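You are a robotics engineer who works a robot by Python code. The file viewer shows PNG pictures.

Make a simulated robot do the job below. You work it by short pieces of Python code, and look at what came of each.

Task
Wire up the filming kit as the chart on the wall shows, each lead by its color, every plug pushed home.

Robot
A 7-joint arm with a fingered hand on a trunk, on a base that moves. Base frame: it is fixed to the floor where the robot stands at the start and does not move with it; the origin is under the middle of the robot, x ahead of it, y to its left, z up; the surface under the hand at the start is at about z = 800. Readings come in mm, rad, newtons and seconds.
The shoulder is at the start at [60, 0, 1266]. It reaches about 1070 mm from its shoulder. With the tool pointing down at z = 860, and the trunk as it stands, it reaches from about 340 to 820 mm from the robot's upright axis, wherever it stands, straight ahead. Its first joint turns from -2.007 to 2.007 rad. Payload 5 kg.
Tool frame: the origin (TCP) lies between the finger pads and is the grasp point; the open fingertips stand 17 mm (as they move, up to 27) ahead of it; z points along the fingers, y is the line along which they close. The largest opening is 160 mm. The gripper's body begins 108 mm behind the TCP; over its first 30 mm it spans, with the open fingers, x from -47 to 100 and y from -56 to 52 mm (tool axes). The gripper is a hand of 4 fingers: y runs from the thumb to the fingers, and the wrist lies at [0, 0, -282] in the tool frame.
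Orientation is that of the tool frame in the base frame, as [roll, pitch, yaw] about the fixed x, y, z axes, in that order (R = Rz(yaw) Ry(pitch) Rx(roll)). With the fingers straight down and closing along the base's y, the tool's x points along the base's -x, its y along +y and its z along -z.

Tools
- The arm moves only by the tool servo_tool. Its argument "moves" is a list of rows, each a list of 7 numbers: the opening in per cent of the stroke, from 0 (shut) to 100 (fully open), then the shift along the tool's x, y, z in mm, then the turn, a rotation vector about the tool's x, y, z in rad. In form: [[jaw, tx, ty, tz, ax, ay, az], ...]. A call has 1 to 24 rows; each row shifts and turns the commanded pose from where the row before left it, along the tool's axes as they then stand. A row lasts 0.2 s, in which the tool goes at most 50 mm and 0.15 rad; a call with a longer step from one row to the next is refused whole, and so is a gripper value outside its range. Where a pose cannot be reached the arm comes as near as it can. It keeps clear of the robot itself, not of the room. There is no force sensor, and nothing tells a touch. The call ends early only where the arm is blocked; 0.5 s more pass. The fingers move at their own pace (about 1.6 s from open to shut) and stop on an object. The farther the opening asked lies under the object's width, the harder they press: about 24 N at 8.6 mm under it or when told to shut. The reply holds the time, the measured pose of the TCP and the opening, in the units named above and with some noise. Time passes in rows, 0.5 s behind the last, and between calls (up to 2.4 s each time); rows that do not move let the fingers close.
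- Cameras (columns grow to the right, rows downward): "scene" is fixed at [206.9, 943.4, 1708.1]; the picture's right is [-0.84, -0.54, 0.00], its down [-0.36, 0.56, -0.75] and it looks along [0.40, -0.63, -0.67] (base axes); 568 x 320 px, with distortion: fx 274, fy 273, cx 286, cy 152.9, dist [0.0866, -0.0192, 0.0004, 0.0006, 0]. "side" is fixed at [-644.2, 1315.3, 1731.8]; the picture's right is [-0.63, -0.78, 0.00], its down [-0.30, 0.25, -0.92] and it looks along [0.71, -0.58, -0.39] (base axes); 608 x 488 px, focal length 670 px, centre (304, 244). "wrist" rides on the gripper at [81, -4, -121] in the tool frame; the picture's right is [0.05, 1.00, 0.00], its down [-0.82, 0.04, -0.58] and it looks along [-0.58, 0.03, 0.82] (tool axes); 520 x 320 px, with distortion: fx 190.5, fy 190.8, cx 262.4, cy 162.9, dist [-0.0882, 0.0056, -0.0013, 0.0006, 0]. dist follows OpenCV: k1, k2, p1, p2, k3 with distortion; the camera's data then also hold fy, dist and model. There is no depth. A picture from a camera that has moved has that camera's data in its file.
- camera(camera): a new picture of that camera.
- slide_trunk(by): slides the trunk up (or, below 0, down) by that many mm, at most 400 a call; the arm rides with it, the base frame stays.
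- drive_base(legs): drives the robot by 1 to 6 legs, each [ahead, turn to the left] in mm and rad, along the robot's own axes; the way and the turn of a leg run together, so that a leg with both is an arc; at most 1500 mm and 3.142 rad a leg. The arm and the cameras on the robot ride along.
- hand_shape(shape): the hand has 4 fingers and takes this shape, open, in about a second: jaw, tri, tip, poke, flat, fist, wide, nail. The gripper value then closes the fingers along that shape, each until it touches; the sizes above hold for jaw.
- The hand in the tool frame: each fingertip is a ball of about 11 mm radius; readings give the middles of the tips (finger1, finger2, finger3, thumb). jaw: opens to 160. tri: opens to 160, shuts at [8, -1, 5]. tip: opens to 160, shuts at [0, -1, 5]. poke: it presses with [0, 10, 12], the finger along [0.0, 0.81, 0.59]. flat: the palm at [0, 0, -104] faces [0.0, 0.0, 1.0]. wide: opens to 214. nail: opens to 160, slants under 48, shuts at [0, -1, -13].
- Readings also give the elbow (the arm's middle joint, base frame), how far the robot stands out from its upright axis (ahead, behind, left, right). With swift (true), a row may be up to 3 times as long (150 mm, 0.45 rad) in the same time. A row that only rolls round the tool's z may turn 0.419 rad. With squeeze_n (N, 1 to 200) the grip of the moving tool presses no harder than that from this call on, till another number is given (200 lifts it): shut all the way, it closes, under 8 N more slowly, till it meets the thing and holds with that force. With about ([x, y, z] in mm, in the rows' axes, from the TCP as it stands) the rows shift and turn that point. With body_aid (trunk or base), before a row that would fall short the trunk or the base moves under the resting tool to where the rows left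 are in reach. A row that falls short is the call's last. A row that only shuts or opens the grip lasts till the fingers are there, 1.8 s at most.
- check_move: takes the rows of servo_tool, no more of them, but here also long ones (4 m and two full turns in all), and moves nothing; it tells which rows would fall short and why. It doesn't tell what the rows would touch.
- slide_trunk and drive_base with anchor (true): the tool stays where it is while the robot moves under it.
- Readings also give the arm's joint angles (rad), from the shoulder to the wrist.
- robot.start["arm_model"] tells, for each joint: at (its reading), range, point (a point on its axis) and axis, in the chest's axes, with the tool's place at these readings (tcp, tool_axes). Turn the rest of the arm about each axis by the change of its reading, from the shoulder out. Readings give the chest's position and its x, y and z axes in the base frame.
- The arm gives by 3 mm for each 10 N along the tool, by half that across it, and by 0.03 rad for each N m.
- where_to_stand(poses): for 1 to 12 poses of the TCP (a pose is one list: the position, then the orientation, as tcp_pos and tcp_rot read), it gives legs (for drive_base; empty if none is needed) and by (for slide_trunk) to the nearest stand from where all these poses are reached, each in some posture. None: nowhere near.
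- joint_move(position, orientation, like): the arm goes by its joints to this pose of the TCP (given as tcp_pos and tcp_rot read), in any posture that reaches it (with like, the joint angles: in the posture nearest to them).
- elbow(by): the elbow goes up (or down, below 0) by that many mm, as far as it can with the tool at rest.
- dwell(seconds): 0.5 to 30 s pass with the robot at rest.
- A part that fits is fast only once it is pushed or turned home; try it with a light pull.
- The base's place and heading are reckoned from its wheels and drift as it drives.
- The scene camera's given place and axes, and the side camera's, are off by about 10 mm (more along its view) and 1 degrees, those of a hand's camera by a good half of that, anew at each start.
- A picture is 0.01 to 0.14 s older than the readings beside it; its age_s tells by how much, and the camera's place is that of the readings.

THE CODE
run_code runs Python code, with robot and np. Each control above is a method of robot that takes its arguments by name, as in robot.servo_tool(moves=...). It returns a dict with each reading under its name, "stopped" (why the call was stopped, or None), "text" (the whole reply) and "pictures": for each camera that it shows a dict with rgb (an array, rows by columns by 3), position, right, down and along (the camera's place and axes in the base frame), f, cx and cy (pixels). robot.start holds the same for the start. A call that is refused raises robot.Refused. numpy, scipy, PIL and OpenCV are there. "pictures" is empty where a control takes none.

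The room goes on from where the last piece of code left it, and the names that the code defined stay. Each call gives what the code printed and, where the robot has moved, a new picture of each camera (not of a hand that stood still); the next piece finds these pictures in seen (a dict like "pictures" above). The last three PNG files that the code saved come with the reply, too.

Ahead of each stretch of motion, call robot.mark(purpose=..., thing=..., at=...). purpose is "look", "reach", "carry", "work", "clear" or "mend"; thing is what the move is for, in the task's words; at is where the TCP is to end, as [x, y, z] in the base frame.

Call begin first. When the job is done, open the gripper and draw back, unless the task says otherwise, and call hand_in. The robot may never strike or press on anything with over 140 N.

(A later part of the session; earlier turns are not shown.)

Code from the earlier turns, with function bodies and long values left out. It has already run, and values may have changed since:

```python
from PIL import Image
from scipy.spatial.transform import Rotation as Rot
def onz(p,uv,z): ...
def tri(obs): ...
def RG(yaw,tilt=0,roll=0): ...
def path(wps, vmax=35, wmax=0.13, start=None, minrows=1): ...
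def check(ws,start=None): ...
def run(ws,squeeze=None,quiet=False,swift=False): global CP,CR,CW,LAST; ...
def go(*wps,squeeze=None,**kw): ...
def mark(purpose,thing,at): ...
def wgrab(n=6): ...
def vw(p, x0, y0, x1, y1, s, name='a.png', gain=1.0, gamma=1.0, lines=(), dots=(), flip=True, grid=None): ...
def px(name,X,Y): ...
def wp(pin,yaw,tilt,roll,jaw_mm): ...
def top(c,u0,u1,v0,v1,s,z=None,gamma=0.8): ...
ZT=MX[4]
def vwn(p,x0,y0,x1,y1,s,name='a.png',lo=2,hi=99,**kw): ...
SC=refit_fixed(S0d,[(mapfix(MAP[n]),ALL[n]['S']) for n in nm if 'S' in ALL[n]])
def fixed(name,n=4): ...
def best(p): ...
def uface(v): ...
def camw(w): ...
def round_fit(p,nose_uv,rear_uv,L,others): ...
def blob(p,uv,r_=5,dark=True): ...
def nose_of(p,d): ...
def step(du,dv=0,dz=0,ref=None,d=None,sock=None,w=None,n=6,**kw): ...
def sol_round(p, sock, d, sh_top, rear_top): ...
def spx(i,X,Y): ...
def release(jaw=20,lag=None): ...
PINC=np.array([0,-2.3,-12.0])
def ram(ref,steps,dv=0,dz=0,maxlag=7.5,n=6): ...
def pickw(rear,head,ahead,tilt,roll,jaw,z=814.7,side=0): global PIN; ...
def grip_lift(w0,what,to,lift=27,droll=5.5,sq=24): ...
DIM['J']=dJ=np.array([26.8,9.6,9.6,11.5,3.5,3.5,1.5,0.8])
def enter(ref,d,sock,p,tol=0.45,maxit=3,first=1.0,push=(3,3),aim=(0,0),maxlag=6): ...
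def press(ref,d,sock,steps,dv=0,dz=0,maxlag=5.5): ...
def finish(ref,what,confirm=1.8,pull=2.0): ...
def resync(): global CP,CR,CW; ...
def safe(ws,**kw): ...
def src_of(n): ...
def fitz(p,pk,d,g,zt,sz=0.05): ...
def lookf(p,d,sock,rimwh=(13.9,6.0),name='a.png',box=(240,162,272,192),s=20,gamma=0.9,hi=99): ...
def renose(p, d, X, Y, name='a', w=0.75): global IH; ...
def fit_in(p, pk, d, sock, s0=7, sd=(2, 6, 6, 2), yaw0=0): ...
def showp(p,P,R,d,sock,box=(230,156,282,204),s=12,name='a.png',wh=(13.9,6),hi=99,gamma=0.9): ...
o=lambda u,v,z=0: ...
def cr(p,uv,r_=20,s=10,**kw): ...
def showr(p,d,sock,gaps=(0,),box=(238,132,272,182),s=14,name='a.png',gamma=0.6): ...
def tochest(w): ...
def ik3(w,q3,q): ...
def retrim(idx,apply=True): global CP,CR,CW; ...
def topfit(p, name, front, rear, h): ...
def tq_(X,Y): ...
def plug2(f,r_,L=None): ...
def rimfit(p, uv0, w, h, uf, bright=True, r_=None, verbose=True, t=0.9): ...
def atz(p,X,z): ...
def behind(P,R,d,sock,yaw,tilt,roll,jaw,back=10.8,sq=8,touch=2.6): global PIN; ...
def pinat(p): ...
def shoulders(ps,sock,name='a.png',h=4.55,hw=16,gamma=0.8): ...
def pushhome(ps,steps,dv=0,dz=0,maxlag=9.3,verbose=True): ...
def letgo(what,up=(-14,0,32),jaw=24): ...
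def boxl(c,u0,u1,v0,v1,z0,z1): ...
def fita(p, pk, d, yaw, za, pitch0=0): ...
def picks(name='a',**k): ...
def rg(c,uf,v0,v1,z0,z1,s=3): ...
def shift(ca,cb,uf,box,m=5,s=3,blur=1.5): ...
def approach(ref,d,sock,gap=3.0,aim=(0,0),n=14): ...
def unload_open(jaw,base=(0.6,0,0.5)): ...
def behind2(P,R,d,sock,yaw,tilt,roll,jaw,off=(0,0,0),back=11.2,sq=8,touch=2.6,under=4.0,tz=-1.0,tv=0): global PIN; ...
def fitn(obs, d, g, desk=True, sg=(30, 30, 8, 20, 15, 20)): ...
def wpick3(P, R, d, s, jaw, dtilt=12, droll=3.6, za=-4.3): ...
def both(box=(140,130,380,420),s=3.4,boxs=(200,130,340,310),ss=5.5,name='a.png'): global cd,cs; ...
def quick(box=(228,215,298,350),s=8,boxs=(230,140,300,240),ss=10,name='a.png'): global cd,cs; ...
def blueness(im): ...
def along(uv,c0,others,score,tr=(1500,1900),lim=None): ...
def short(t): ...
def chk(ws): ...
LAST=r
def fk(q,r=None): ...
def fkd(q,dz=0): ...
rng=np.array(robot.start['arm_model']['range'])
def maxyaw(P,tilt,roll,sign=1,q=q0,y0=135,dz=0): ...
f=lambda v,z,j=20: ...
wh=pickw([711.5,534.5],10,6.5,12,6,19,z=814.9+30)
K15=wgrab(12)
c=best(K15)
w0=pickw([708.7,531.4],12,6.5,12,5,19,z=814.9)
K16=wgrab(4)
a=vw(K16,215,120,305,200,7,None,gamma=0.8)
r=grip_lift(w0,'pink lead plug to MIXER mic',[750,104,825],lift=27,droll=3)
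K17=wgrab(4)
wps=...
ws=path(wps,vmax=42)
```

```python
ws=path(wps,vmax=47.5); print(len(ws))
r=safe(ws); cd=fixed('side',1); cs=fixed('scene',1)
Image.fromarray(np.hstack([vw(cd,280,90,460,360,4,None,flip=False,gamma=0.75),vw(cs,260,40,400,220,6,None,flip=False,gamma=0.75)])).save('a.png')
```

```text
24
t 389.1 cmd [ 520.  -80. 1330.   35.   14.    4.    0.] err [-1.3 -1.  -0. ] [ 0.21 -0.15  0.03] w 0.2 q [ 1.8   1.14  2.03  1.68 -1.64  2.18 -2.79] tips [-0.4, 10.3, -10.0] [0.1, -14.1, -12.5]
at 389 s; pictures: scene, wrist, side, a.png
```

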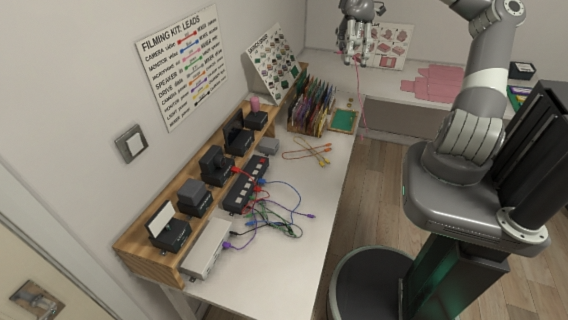

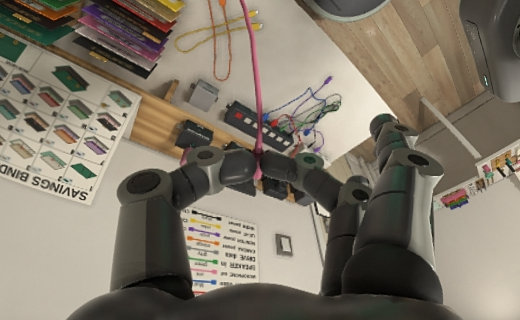

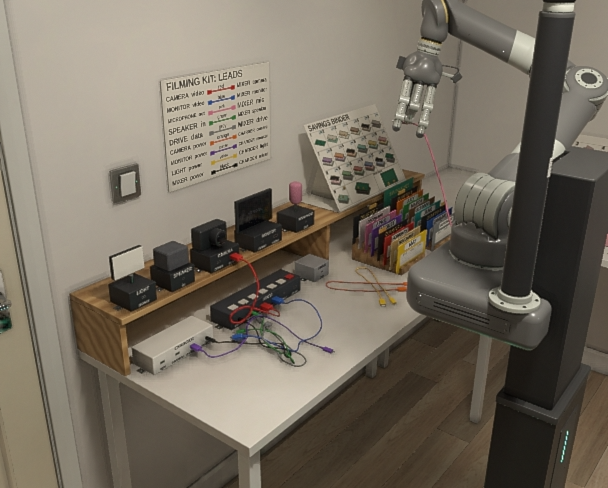

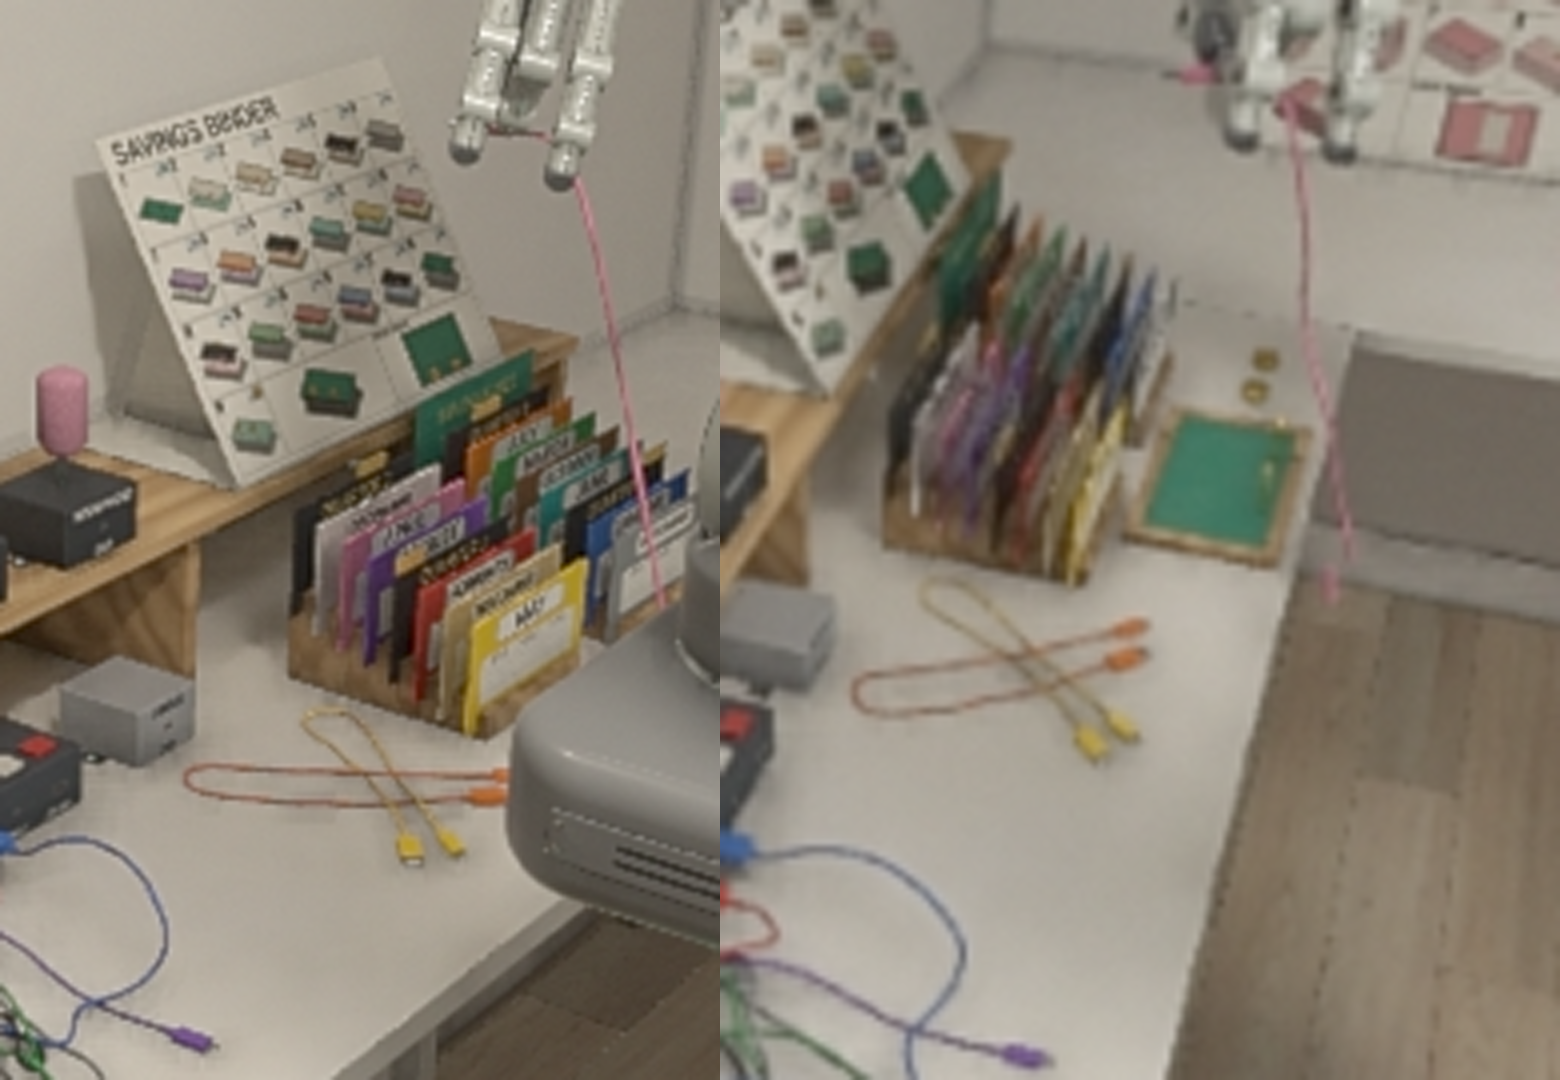

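```python
out=[]
for i in range(6):
    r_=robot.camera(camera='scene'); c=dict(SC); c['img']=r_['pictures']['scene']['rgb'].astype(float); print(r_.get('clock'),end=' ')
    out.append(vw(c,330,50,385,170,5,None,flip=False,gamma=0.75))
Image.fromarray(np.hstack(out)).save('a.png')
K18=wgrab(2); vw(K18,215,0,305,200,5,'b.png',gamma=0.8)
```

```text
None None None None None None
at 390 s; pictures: a.png, b.png
```

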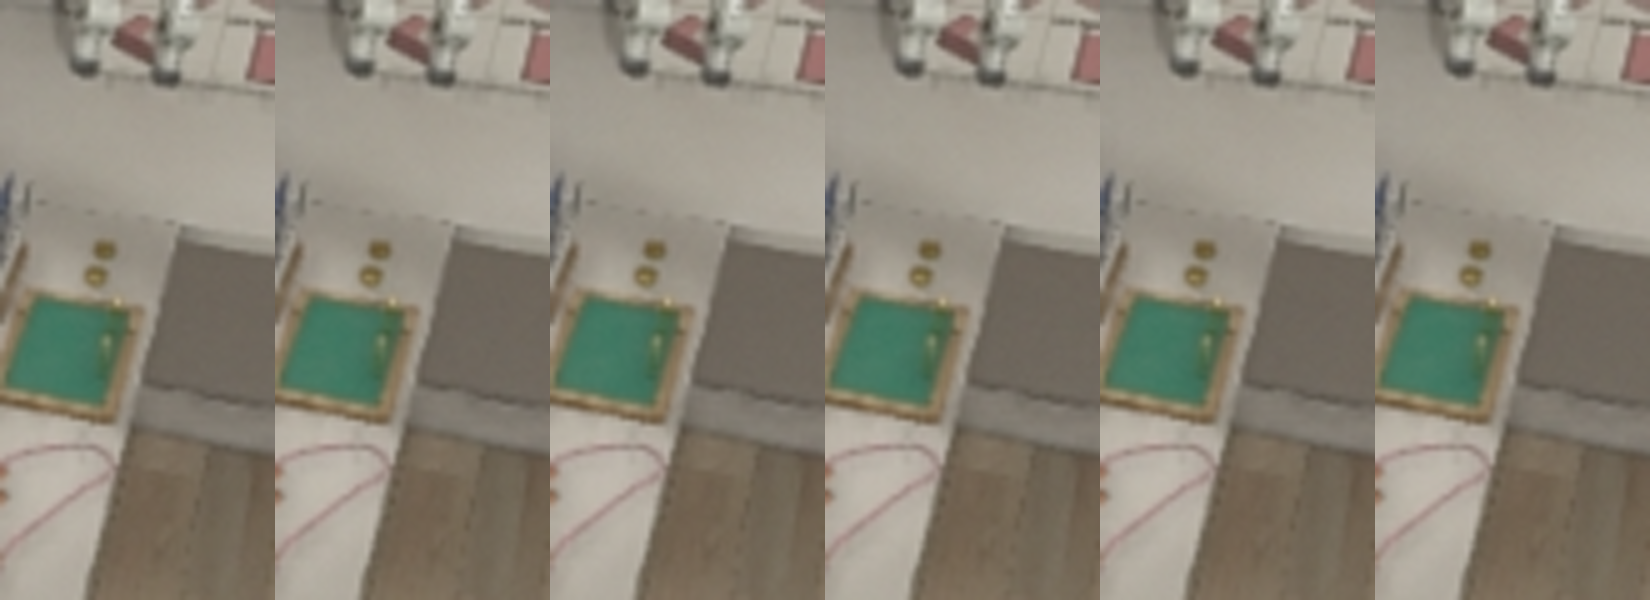

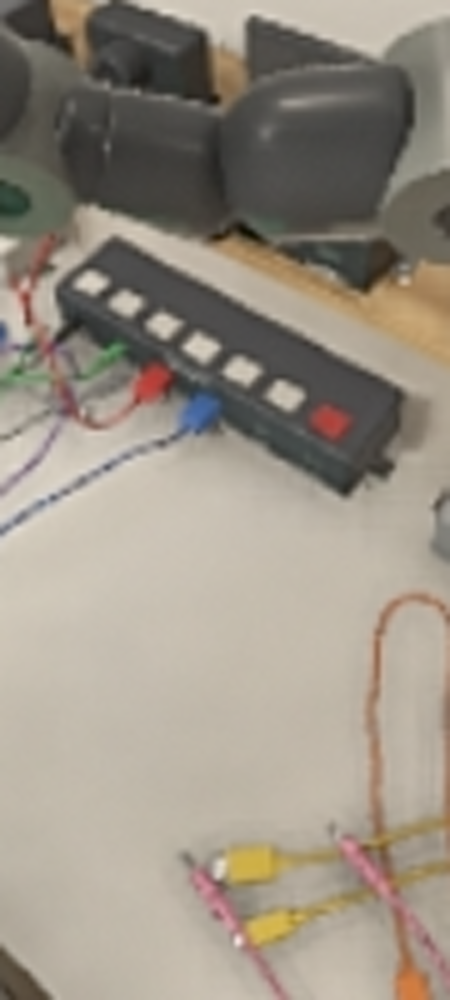

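```python
cs=fixed('scene',12); cd=fixed('side',12)
Image.fromarray(top(cs,400,800,-320,200,2.4)).save('a.png')
vw(cs,270,130,370,190,13,'c.png',flip=False,gamma=0.8)
K18=wgrab(16); vw(K18,150,0,330,110,7,'b.png',gamma=0.8)
```

```text
at 390 s; pictures: a.png, c.png, b.png
```

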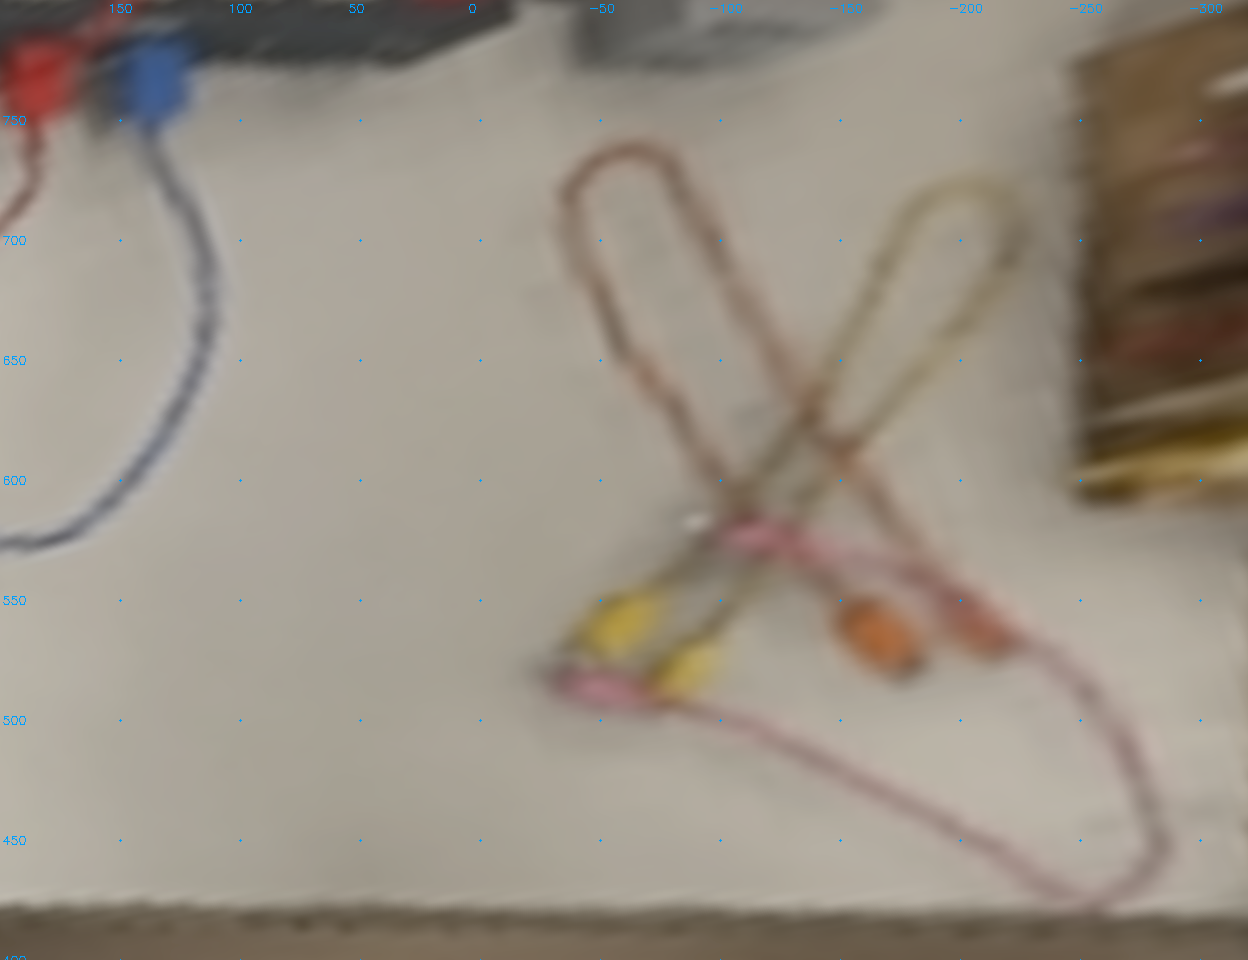

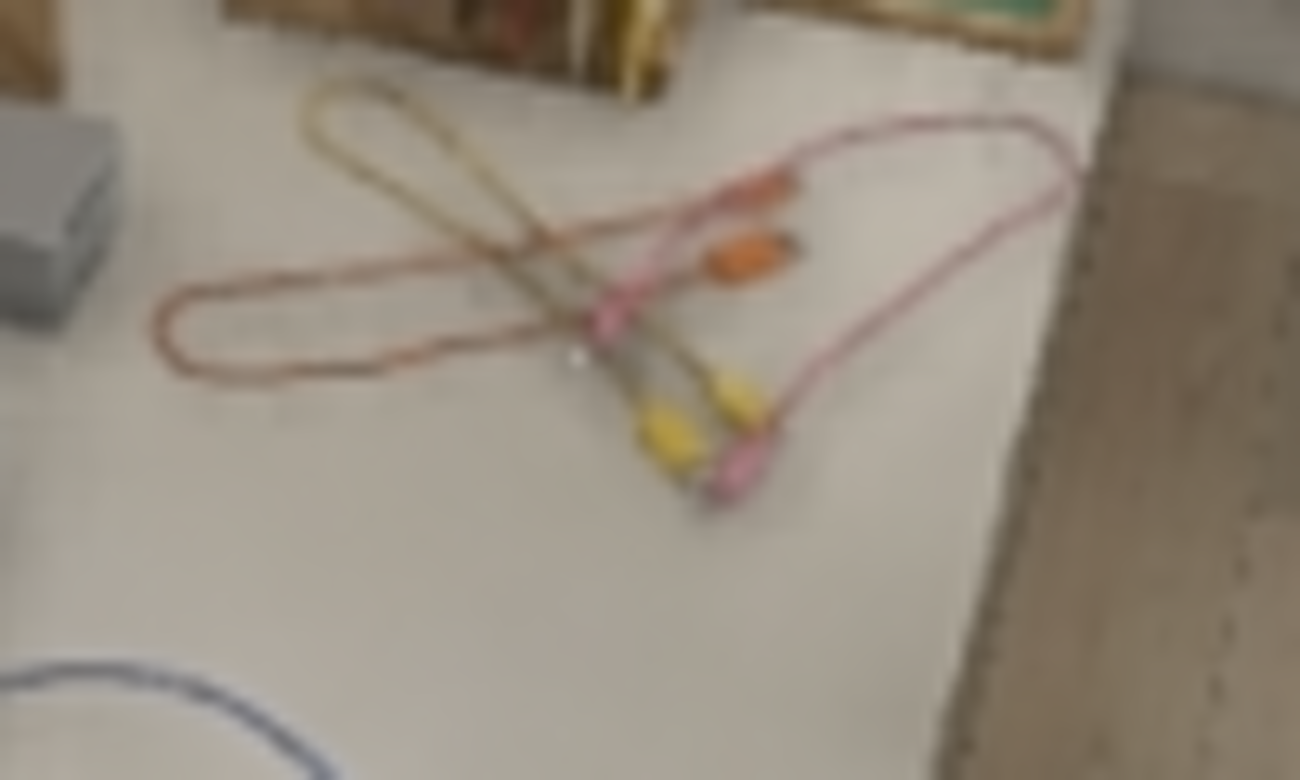

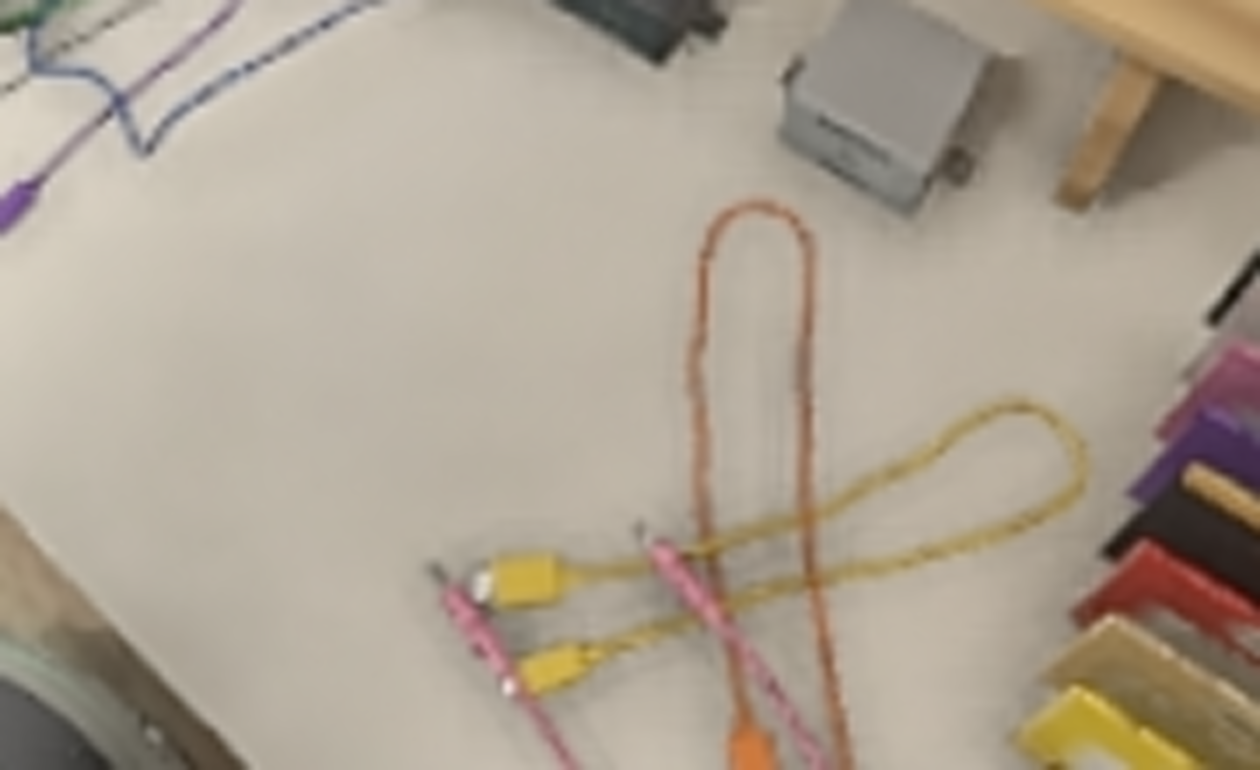

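```python
from scipy.optimize import minimize
def ik(P,ang,q,wt=None,dz=0,margin=0.03):
    def con(x):
        p,R=fkd(x,dz); return np.r_[(p-P)/300,Rot.from_matrix(R@RG(*ang).T).as_rotvec()]
    q=np.array(q,float); wt=np.ones(7) if wt is None else np.array(wt)
    o=minimize(lambda x:((x-q)**2*wt).sum(),np.clip(q,rng[:,0]+margin,rng[:,1]-margin),constraints=[dict(type='eq',fun=con)],bounds=list(map(tuple,rng+[margin,-margin])),method='SLSQP',options=dict(maxiter=200))
    return o.x.round(2) if o.success and np.abs(con(o.x)).max()<1e-3 else None
qn=np.array([0.6,0.7,0,2.1,0,0.3,-2.0])
for P in ([574,-126,806],[512,-60,803]):
    for tilt,roll in ((12,5),(6,5),(12,10),(18,5)):
        print(P,tilt,roll,maxyaw(np.array(P),tilt,roll,q=qn+[0,0.2,0.4,0,-0.8,0.3,-0.9],y0=60))
    print('flip',ik(np.array(P),(78,12,5),[0.6,0.7,0,2.1,0,-0.3,0.0]),ik(np.array(P),(78,12,5),[0.6,0.7,0,2.1,2.5,-0.4,0.0]),ik(np.array(P),(78,12,5),[0.6,0.7,0,2.1,-2.5,-0.4,0.0]))
```

```text
[574, -126, 806] 12 5 (np.float64(60.4), array([ 1.49,  1.51,  1.05,  1.58, -1.57,  1.2 , -3.  ]), True)
[574, -126, 806] 6 5 (np.float64(66.2), array([ 1.39,  1.42,  0.97,  1.6 , -1.57,  1.17, -3.  ]), True)
[574, -126, 806] 12 10 (np.float64(55.9), array([ 1.46,  1.54,  1.08,  1.5 , -1.57,  1.32, -3.  ]), True)
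[574, -126, 806] 18 5 (np.float64(55.3), array([ 1.58,  1.59,  1.12,  1.57, -1.57,  1.21, -3.  ]), True)
flip [ 0.49  1.15 -0.36  1.53  0.45  0.94  1.89] [ 1.12  1.2   0.52  1.53  2.83 -0.88  0.05] [ 0.77  1.11  0.02  1.53 -2.74 -0.81 -0.46]
[512, -60, 803] 12 5 (np.float64(73.0), array([ 1.53,  1.4 ,  0.96,  1.86, -1.57,  1.06, -3.  ]), True)
[512, -60, 803] 6 5 (np.float64(81.4), array([ 1.4 ,  1.29,  0.86,  1.89, -1.57,  0.99, -3.  ]), True)
[512, -60, 803] 12 10 (np.float64(69.0), array([ 1.51,  1.44,  0.99,  1.79, -1.57,  1.19, -3.  ]), True)
[512, -60, 803] 18 5 (np.float64(66.0), array([ 1.64,  1.5 ,  1.03,  1.84, -1.57,  1.11, -3.  ]), True)
flip [ 0.46  1.04 -0.33  1.85  0.63  0.72  1.79] [ 1.08  1.06  0.4   1.85  2.83 -0.6  -0.02] [ 0.79  1.    0.06  1.85 -2.81 -0.56 -0.55]
at 390 s; pictures: none, as the robot has not moved
```

```python
qa=np.array(LAST['joint angles'])
Pt=np.array([548,-135,930.])
for qb0 in ([1.3,1.1,0.8,1.9,1.9,-1.0,0],[1.1,0.95,0.55,2.0,2.2,-0.9,0]):
    qb=ik(Pt,(76,8,5),qb0); print(qb)
    for f_ in np.linspace(0,1,9):
        P_,R_=fkd(qa+(qb-qa)*f_); print(round(f_,2),P_.round(),R_[:,2].round(2),'wrist',(P_-282*R_[:,2]).round())
for nm,P,ang in [('pink pick',[574,-126,806],(78,12,5)),('mic',[750,104,826],(0,10,25)),('yellow',[545,-55,803],(155,12,5)),('orange',[540,-170,803],(200,12,5)),('light',[745,562,823],(8,12,4)),('high',[520,-80,1330],(35,14,4)),('highL',[600,500,1330],(0,14,4))]:
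    print(nm,ik(np.array(P,float),ang,qb,wt=[.1,.1,1,.1,1,.1,.01]))
```

```text
[ 1.41  1.06  0.89  1.72  2.6  -1.14  0.41]
0.0 [ 518.  -81. 1330.] [ 0.16  0.2  -0.97] wrist [ 473. -137. 1603.]
0.12 [ 583.    3. 1323.] [ 0.26  0.52 -0.81] wrist [ 509. -143. 1552.]
0.25 [ 657.   62. 1355.] [ 0.42  0.75 -0.52] wrist [ 538. -148. 1500.]
0.38 [ 742.   55. 1390.] [ 0.65  0.74 -0.2 ] wrist [ 560. -152. 1447.]
0.5 [ 821.  -22. 1374.] [ 0.88  0.47 -0.07] wrist [ 574. -156. 1395.]
0.62 [ 853. -129. 1277.] [ 0.97  0.11 -0.23] wrist [ 581. -160. 1343.]
0.75 [ 805. -202. 1128.] [ 0.8  -0.13 -0.59] wrist [ 580. -166. 1295.]
0.88 [ 686. -204.  993.] [ 0.4  -0.11 -0.91] wrist [ 574. -172. 1250.]
1.0 [ 547. -137.  931.] [-0.05  0.15 -0.99] wrist [ 561. -180. 1209.]
[ 1.28  0.95  0.7   1.72  2.78 -1.02  0.24]
0.0 [ 518.  -81. 1330.] [ 0.16  0.2  -0.97] wrist [ 473. -137. 1603.]
0.12 [ 581.   13. 1318.] [ 0.22  0.54 -0.81] wrist [ 518. -138. 1548.]
0.25 [ 654.   80. 1344.] [ 0.36  0.78 -0.52] wrist [ 553. -138. 1491.]
0.38 [ 744.   79. 1371.] [ 0.59  0.77 -0.22] wrist [ 577. -139. 1434.]
0.5 [ 829.    6. 1347.] [ 0.85  0.52 -0.11] wrist [ 591. -141. 1379.]
0.62 [ 862. -100. 1246.] [ 0.94  0.16 -0.29] wrist [ 596. -145. 1328.]
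0.75 [ 808. -181. 1103.] [ 0.77 -0.1  -0.63] wrist [ 592. -153. 1282.]
0.88 [ 685. -192.  982.] [ 0.37 -0.1  -0.92] wrist [ 581. -163. 1243.]
1.0 [ 551. -134.  933.] [-0.05  0.15 -0.99] wrist [ 564. -177. 1211.]
pink pick [ 1.19  1.24  0.62  1.53  2.71 -0.93  0.15]
mic [ 0.91  1.32  0.76  1.5   2.81 -0.69  1.61]
yellow [ 0.92  1.12  0.47  1.74  2.51 -0.87 -0.77]
orange [ 0.94  1.1   0.35  1.67  2.37 -0.78 -1.6 ]
light [-0.27  1.19  0.4   1.36  2.51 -0.6   2.67]
high None
highL None
at 390 s; pictures: none, as the robot has not moved
```

```python
mark('mend','pink lead plug',[574,-126,808])
PIN=PINC.copy(); wh=wp([571,-130,856],54,8,6,22)
ws=path([np.r_[545,-110,1050,44,10,5,13.7],wh],vmax=45); print(len(ws),check(ws)[:300])
r=safe(ws,squeeze=200); K19=wgrab(16); c=best(K19)
vw(K19,190,70,330,190,9,'a.png',gamma=0.8)
```

```text
12 every row is in reach
fingertips at the last pose, as now bent (base frame): [[485.0, 16.0, 845.0], [578.0, 7.0, 856.0], [510.0, 70.0, 855.0], [594.0, 0.0, 859.0]]
t 393.1 cmd [ 569.1 -126.6  844.4   54.     8.     6.    13.8] err [ 1.7 -0.9  0.2] [ 0.33 -0.05  0.18] w 20.1 q [ 1.59  1.7   1.36  1.64 -2.02  1.62 -2.94] tips [0.0, 21.1, -12.4] [0.2, -22.7, -14.1]
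at 393 s; pictures: scene, wrist, side, a.png
```

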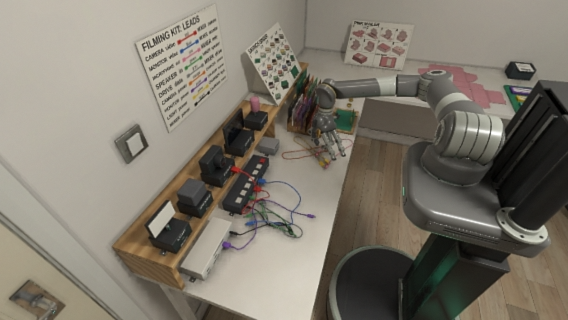

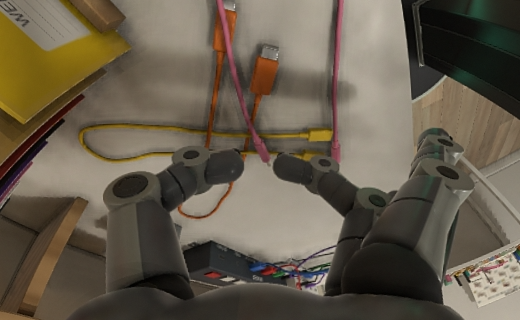

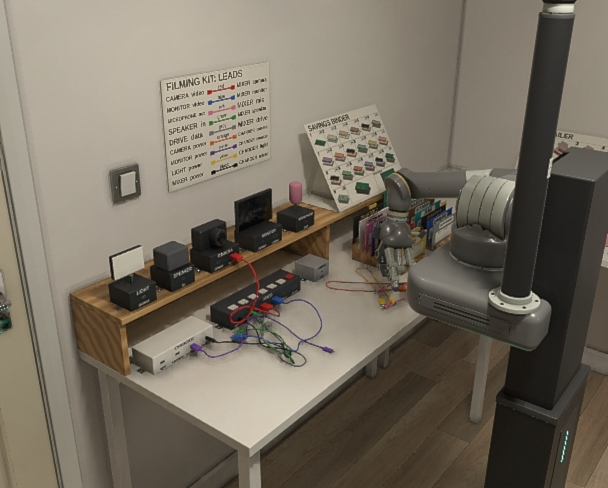

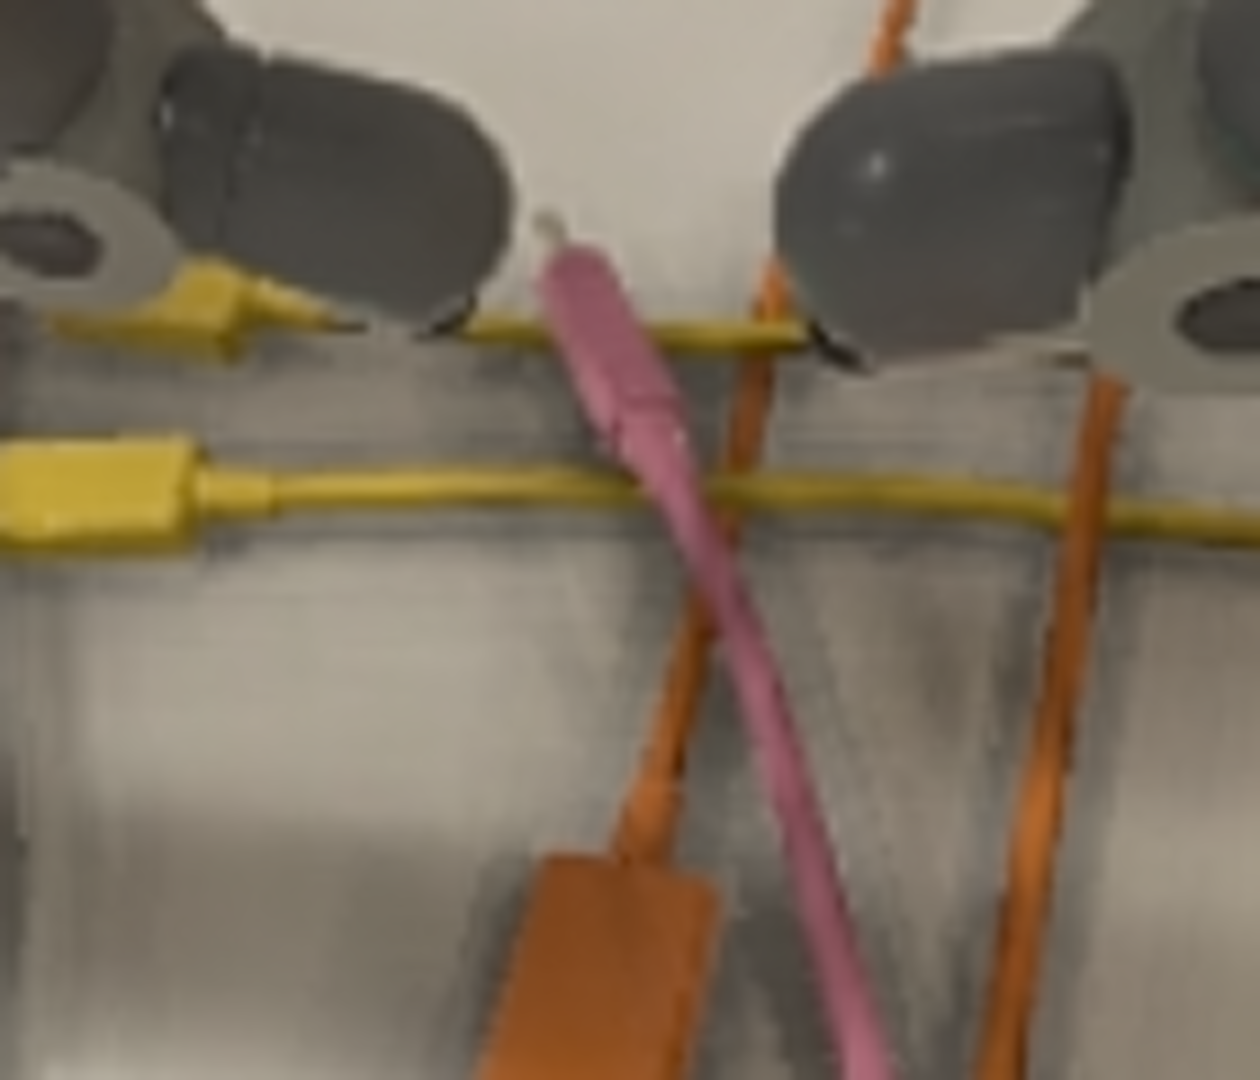

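```python
c=best(K19); c18=best(K18)
pa=dict(nose=(543,215),sh=(572,270),rear=(648,422),ya=(740,338),yc=(735,490))
pb=dict(nose=(637,524),sh=(655,545),rear=(697,593),ya=(703,550),yc=(722,607))
vw(K18,150,0,330,110,7,'b.png',gamma=0.8)
for k in pa:
    X,e=tri([(c,px('a',*pa[k])),(c18,px('b',*pb[k]))]); print(k,X.round(1),e,[onz(c,px('a',*pa[k]),z).round(1) for z in (810,814)])
for k,a,b in [('nose',(543,215),(573,360)),('rear',(648,422),(635,298))]:
    X,e=tri([(c,px('a',*a)),(cs,px('c',*b))]); print(k,X.round(1),e)
print(LAST['elbow'])
```

```text
nose [583.1 -82.7 811.7] [array([-0.1,  0. ]), array([ 0., -0.])] [array([583.7, -81.1, 810. ]), array([582. , -84.8, 814. ])]
sh [580.9 -93.  812. ] [array([-0.,  0.]), array([ 0., -0.])] [array([581.7, -91.3, 810. ]), array([580.1, -94.7, 814. ])]
rear [ 576.5 -116.   810.1] [array([-0.1,  0.1]), array([ 0., -0.])] [array([ 576.4, -115.9,  810. ]), array([ 574.9, -118.6,  814. ])]
ya [ 592.8 -109.4  806.4] [array([ 0.4, -0.2]), array([-0.1,  0.1])] [array([ 591.6, -112.1,  810. ]), array([ 589.7, -114.9,  814. ])]
yc [ 579.7 -126.6  806.3] [array([ 0.5, -0.2]), array([-0.1,  0.1])] [array([ 578.9, -129. ,  810. ]), array([ 577.3, -131.4,  814. ])]
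nose [583.2 -81.9 810.8] [array([ 0.1, -0.1]), array([-0.1, -0. ])]
rear [ 571.5 -119.7  815. ] [array([ 2.5, -1.7]), array([-0.5, -0.3])]
[221.1, -130.3, 1206.5]
at 393 s; pictures: b.png
```

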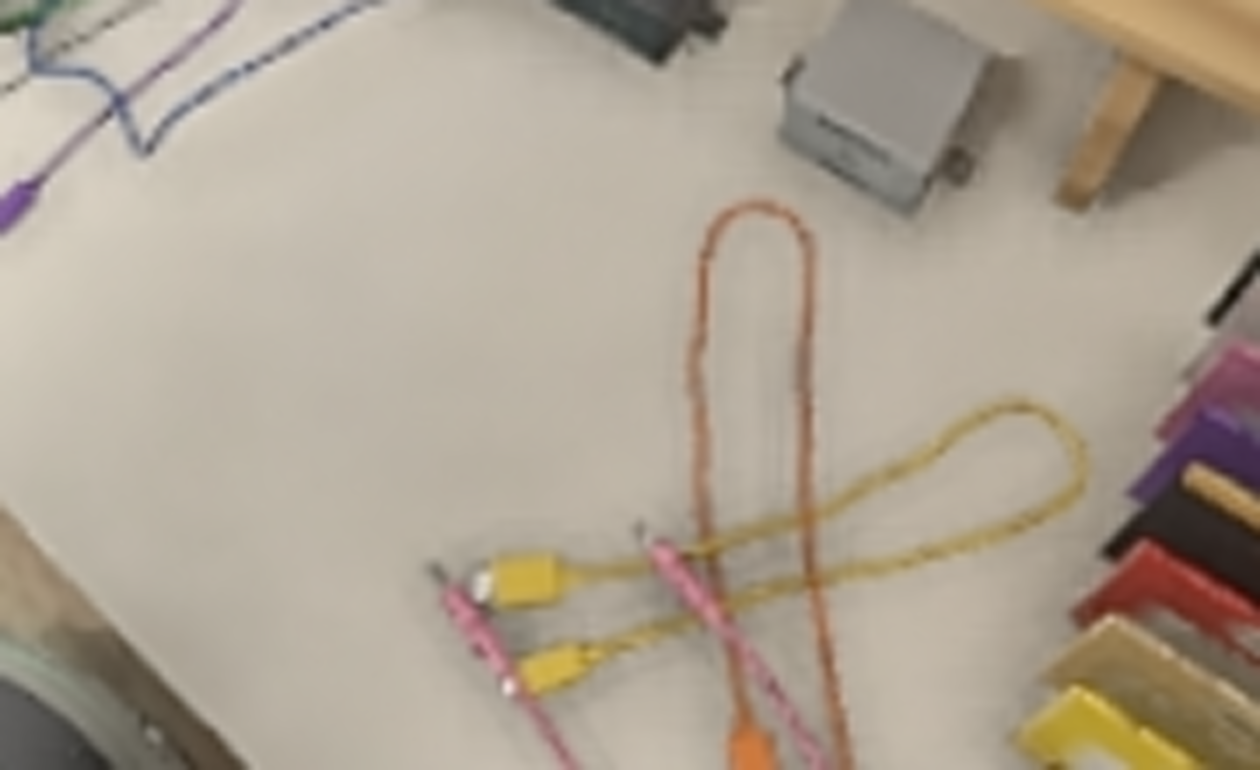

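```python
r=robot.elbow(by=110); LAST=r; print(r['joint angles'],r['elbow'])
H=RG(60,8,4); w0=np.r_[np.array([577.9,-108.8,811.6])-H@[0,-1.5,-4.6],60,8,4,23/1.6]; print(w0.round(1))
ws=path([w0+[0,-1,14,-1,0,0,0],w0],vmax=13); print(short(check(ws)))
r=safe(ws); K20=wgrab(6); vw(K20,205,110,315,210,9,'a.png',gamma=0.8)
```

```text
[1.538, 1.532, 1.187, 1.641, -1.761, 1.388, -2.864] [240.6, -126.5, 1270.2]
[ 576.6 -107.3  807.2   60.     8.     4.    14.4]
ok
t 395.8 cmd [ 576.6 -107.3  807.2   60.     8.     4.    14.4] err [ 1.9 -1.3 -0.2] [ 0.26 -0.21  0.06] w 22.3 q [ 1.51  1.58  1.14  1.65 -1.82  1.31 -2.88] tips [0.4, 21.9, -11.6] [-0.6, -24.2, -15.0]
at 396 s; pictures: scene, wrist, side, a.png
```

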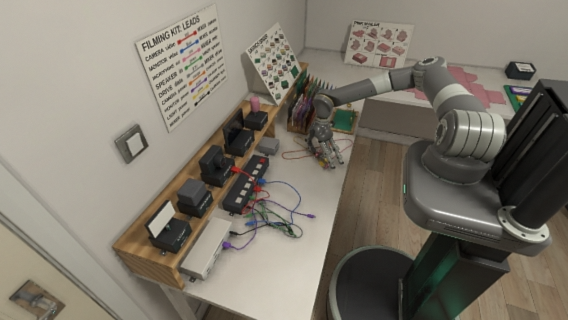

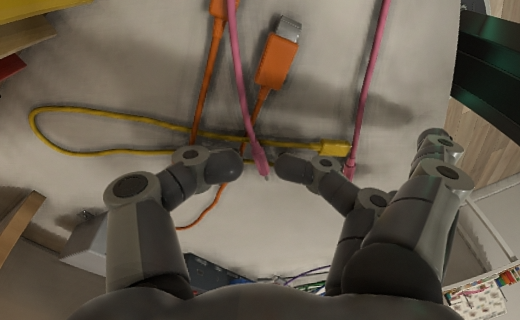

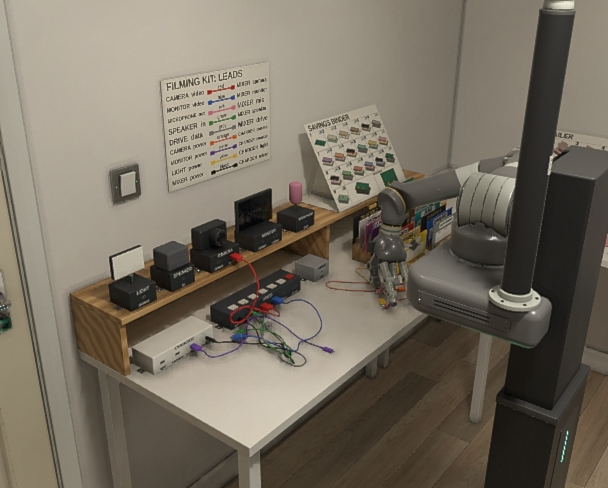

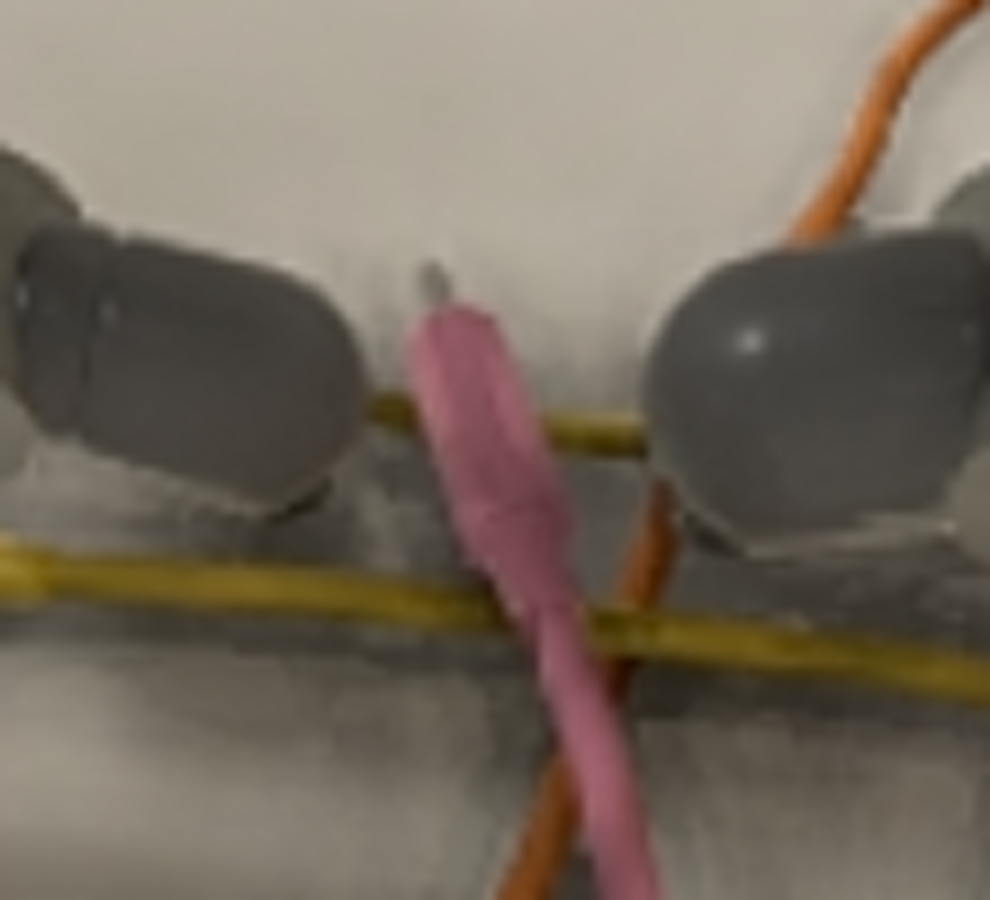

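```python
w1=w0+[0,0,-0.4,3,0,0,0]; w1[6]=0
run([w0+[0,0,-0.4,3,0,0,0],w1],squeeze=6)
mark('carry','pink lead plug to MIXER mic',[750,104,825])
r=run([w1+[0,0,30*f,-3*g,0,0,0] for f,g in [(0.18,0),(0.48,0.3),(0.8,0.7),(1,1)]]); print(r['fingertips'])
K20=wgrab(6); vw(K20,205,110,315,210,9,'a.png',gamma=0.8)
```

```text
t 397.3 cmd [ 576.6 -107.3  806.8   63.     8.     4.     0. ] err [ 1.8 -1.8 -0.1] [ 0.09 -0.17  0.15] w 3.8 q [ 1.5   1.58  1.14  1.64 -1.81  1.31 -2.94] tips [-0.5, 10.6, -12.1] [0.1, -15.5, -14.6]
t 398.5 cmd [ 576.6 -107.3  836.8   60.     8.     4.     0. ] err [ 0.8 -2.6  1.3] [ 0.07 -0.3   0.21] w 1.5 q [ 1.52  1.53  1.17  1.69 -1.78  1.34 -2.88] tips [-0.5, 10.6, -12.1] [0.3, -15.0, -14.6]
[[30.5, 97.2, 4.5], [-0.5, 10.6, -12.1], [-29.3, 96.6, 4.1], [0.3, -15.0, -14.6]]
at 399 s; pictures: scene, wrist, side, a.png
```

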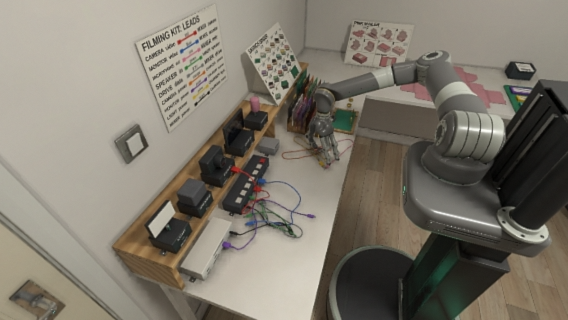

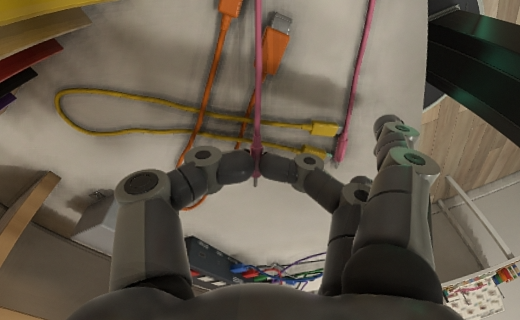

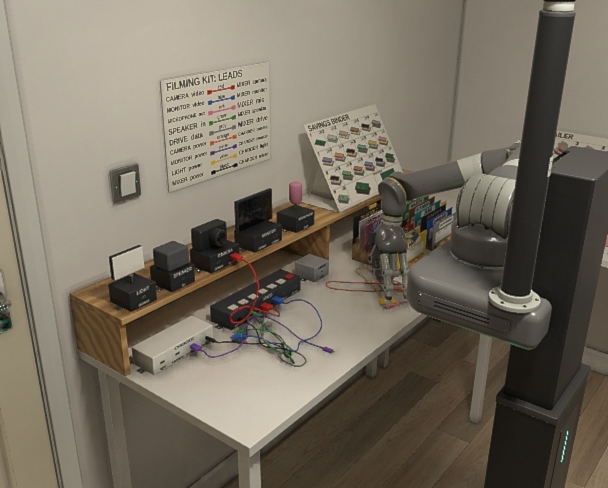

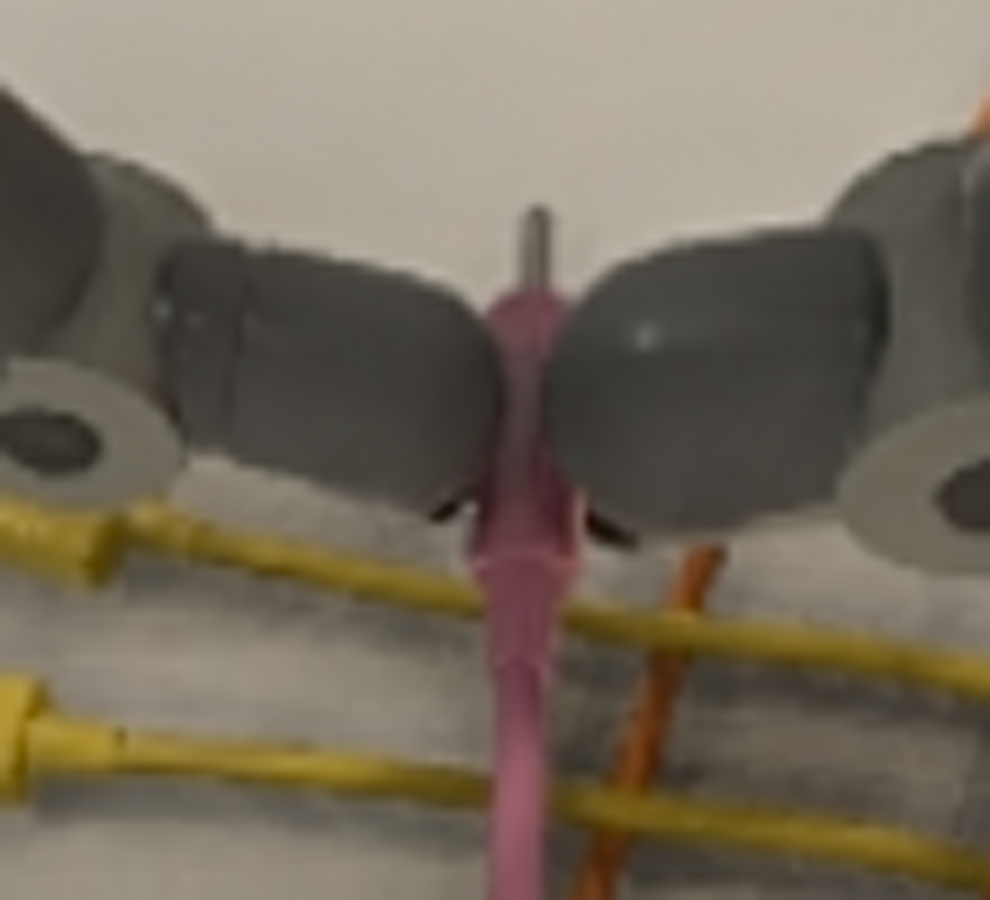

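```python
wA=[np.r_[562,-125,990,54,10,4,0],np.r_[525,-145,1190,48,12,4,0],np.r_[508,-130,1303,42,14,4,0]]
wB=[np.r_[512,-20,1205,46,12,4,0],np.r_[548,70,1085,38,10,6,0],np.r_[630,112,965,15,8,12,0],np.r_[695,108,880,2,6,22,0],np.r_[722,108,842,0,6,24,0]]
wsA=path(wA,vmax=42); wsB=path(wB,vmax=40,start=wA[-1]); print(len(wsA),len(wsB),check(wsA+wsB)[:400])
```

```text
13 17 would fall short: row 8, 9 (row 8: joint 7 at its end (1 is at the shoulder); short by 21.0 mm and 0.017 rad; another posture of the arm reaches the last pose; with body_aid the robot looks for a place from which the rows are in reach)
fingertips at the last pose, as now bent (base frame): [[630.0, 353.0, 876.0], [677.0, 273.0, 857.0], [688.0, 363.0, 881.0], [682.0, 250.0, 849.0]]
at 399 s; pictures: scene, wrist, side
```

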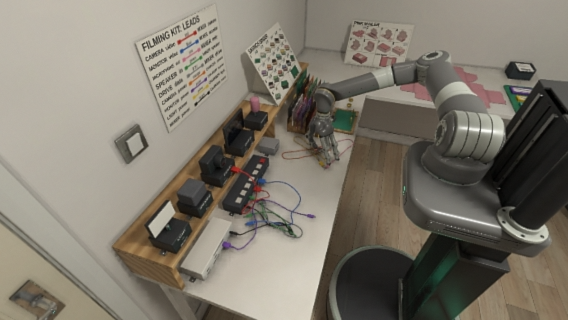

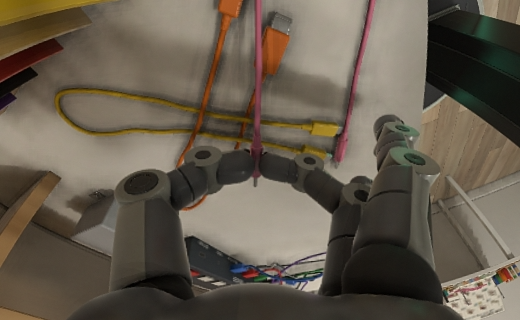

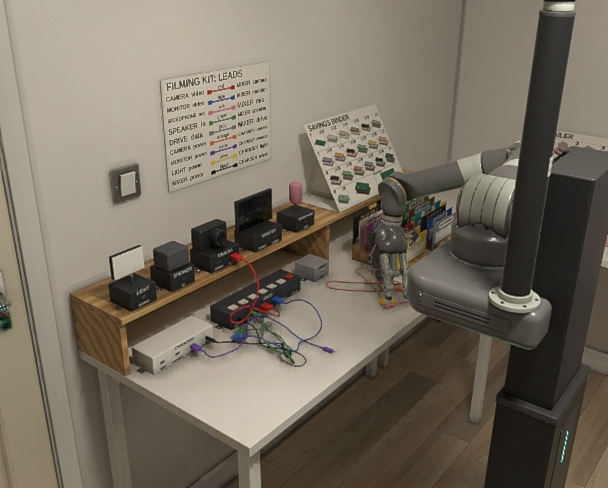

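```python
wA=[np.r_[565,-125,990,46,10,4,0],np.r_[535,-145,1190,34,12,4,0],np.r_[522,-132,1303,26,12,4,0]]
wB=[np.r_[520,-20,1205,36,12,4,0],np.r_[552,70,1085,34,10,6,0],np.r_[630,112,965,15,8,12,0],np.r_[695,108,880,2,6,22,0],np.r_[722,108,842,0,6,24,0]]
wsA=path(wA,vmax=42); wsB=path(wB,vmax=40,start=wA[-1]); t=check(wsA+wsB); print(len(wsA),len(wsB),t[:300])
assert t.startswith('every')
r=run(wsA); c1=seen_c=robot.camera(camera='scene')['pictures']['scene']['rgb'].astype(float)
r=run(wsB); print(r['fingertips']); W3=wgrab(10); best(W3)
c=dict(SC); c['img']=c1; cs=fixed('scene',4)
Image.fromarray(np.hstack([vw(c,250,40,400,220,5,None,flip=False,gamma=0.75),vw(cs,250,40,400,220,5,None,flip=False,gamma=0.75)])).save('b.png')
vwn(W3,222,130,292,215,11,'a.png',gamma=0.7)
```

```text
13 17 every row is in reach
fingertips at the last pose, as now bent (base frame): [[630.0, 353.0, 876.0], [677.0, 273.0, 857.0], [688.0, 363.0, 881.0], [682.0, 250.0, 849.0]]
t 401.7 cmd [ 522. -132. 1303.   26.   12.    4.    0.] err [-0.2 -2.9  0.9] [-0.22 -0.17  0.38] w 1.3 q [ 1.87  0.96  1.79  1.63 -1.38  1.91 -2.73] tips [-0.5, 10.6, -12.1] [0.3, -15.0, -14.6]
t 406.2 cmd [722. 108. 842.   0.   6.  24.   0.] err [ 1.9 -1.5  2.5] [-0.13 -0.02  0.18] w 1.2 q [ 1.17  1.66  1.26  1.56 -1.6   1.19 -1.6 ] tips [-0.5, 10.6, -12.1] [0.3, -15.0, -14.6]
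[[30.2, 94.2, 3.4], [-0.5, 10.6, -12.1], [-30.2, 94.5, 4.1], [0.3, -15.0, -14.6]]
at 406 s; pictures: scene, wrist, side, b.png, a.png
```

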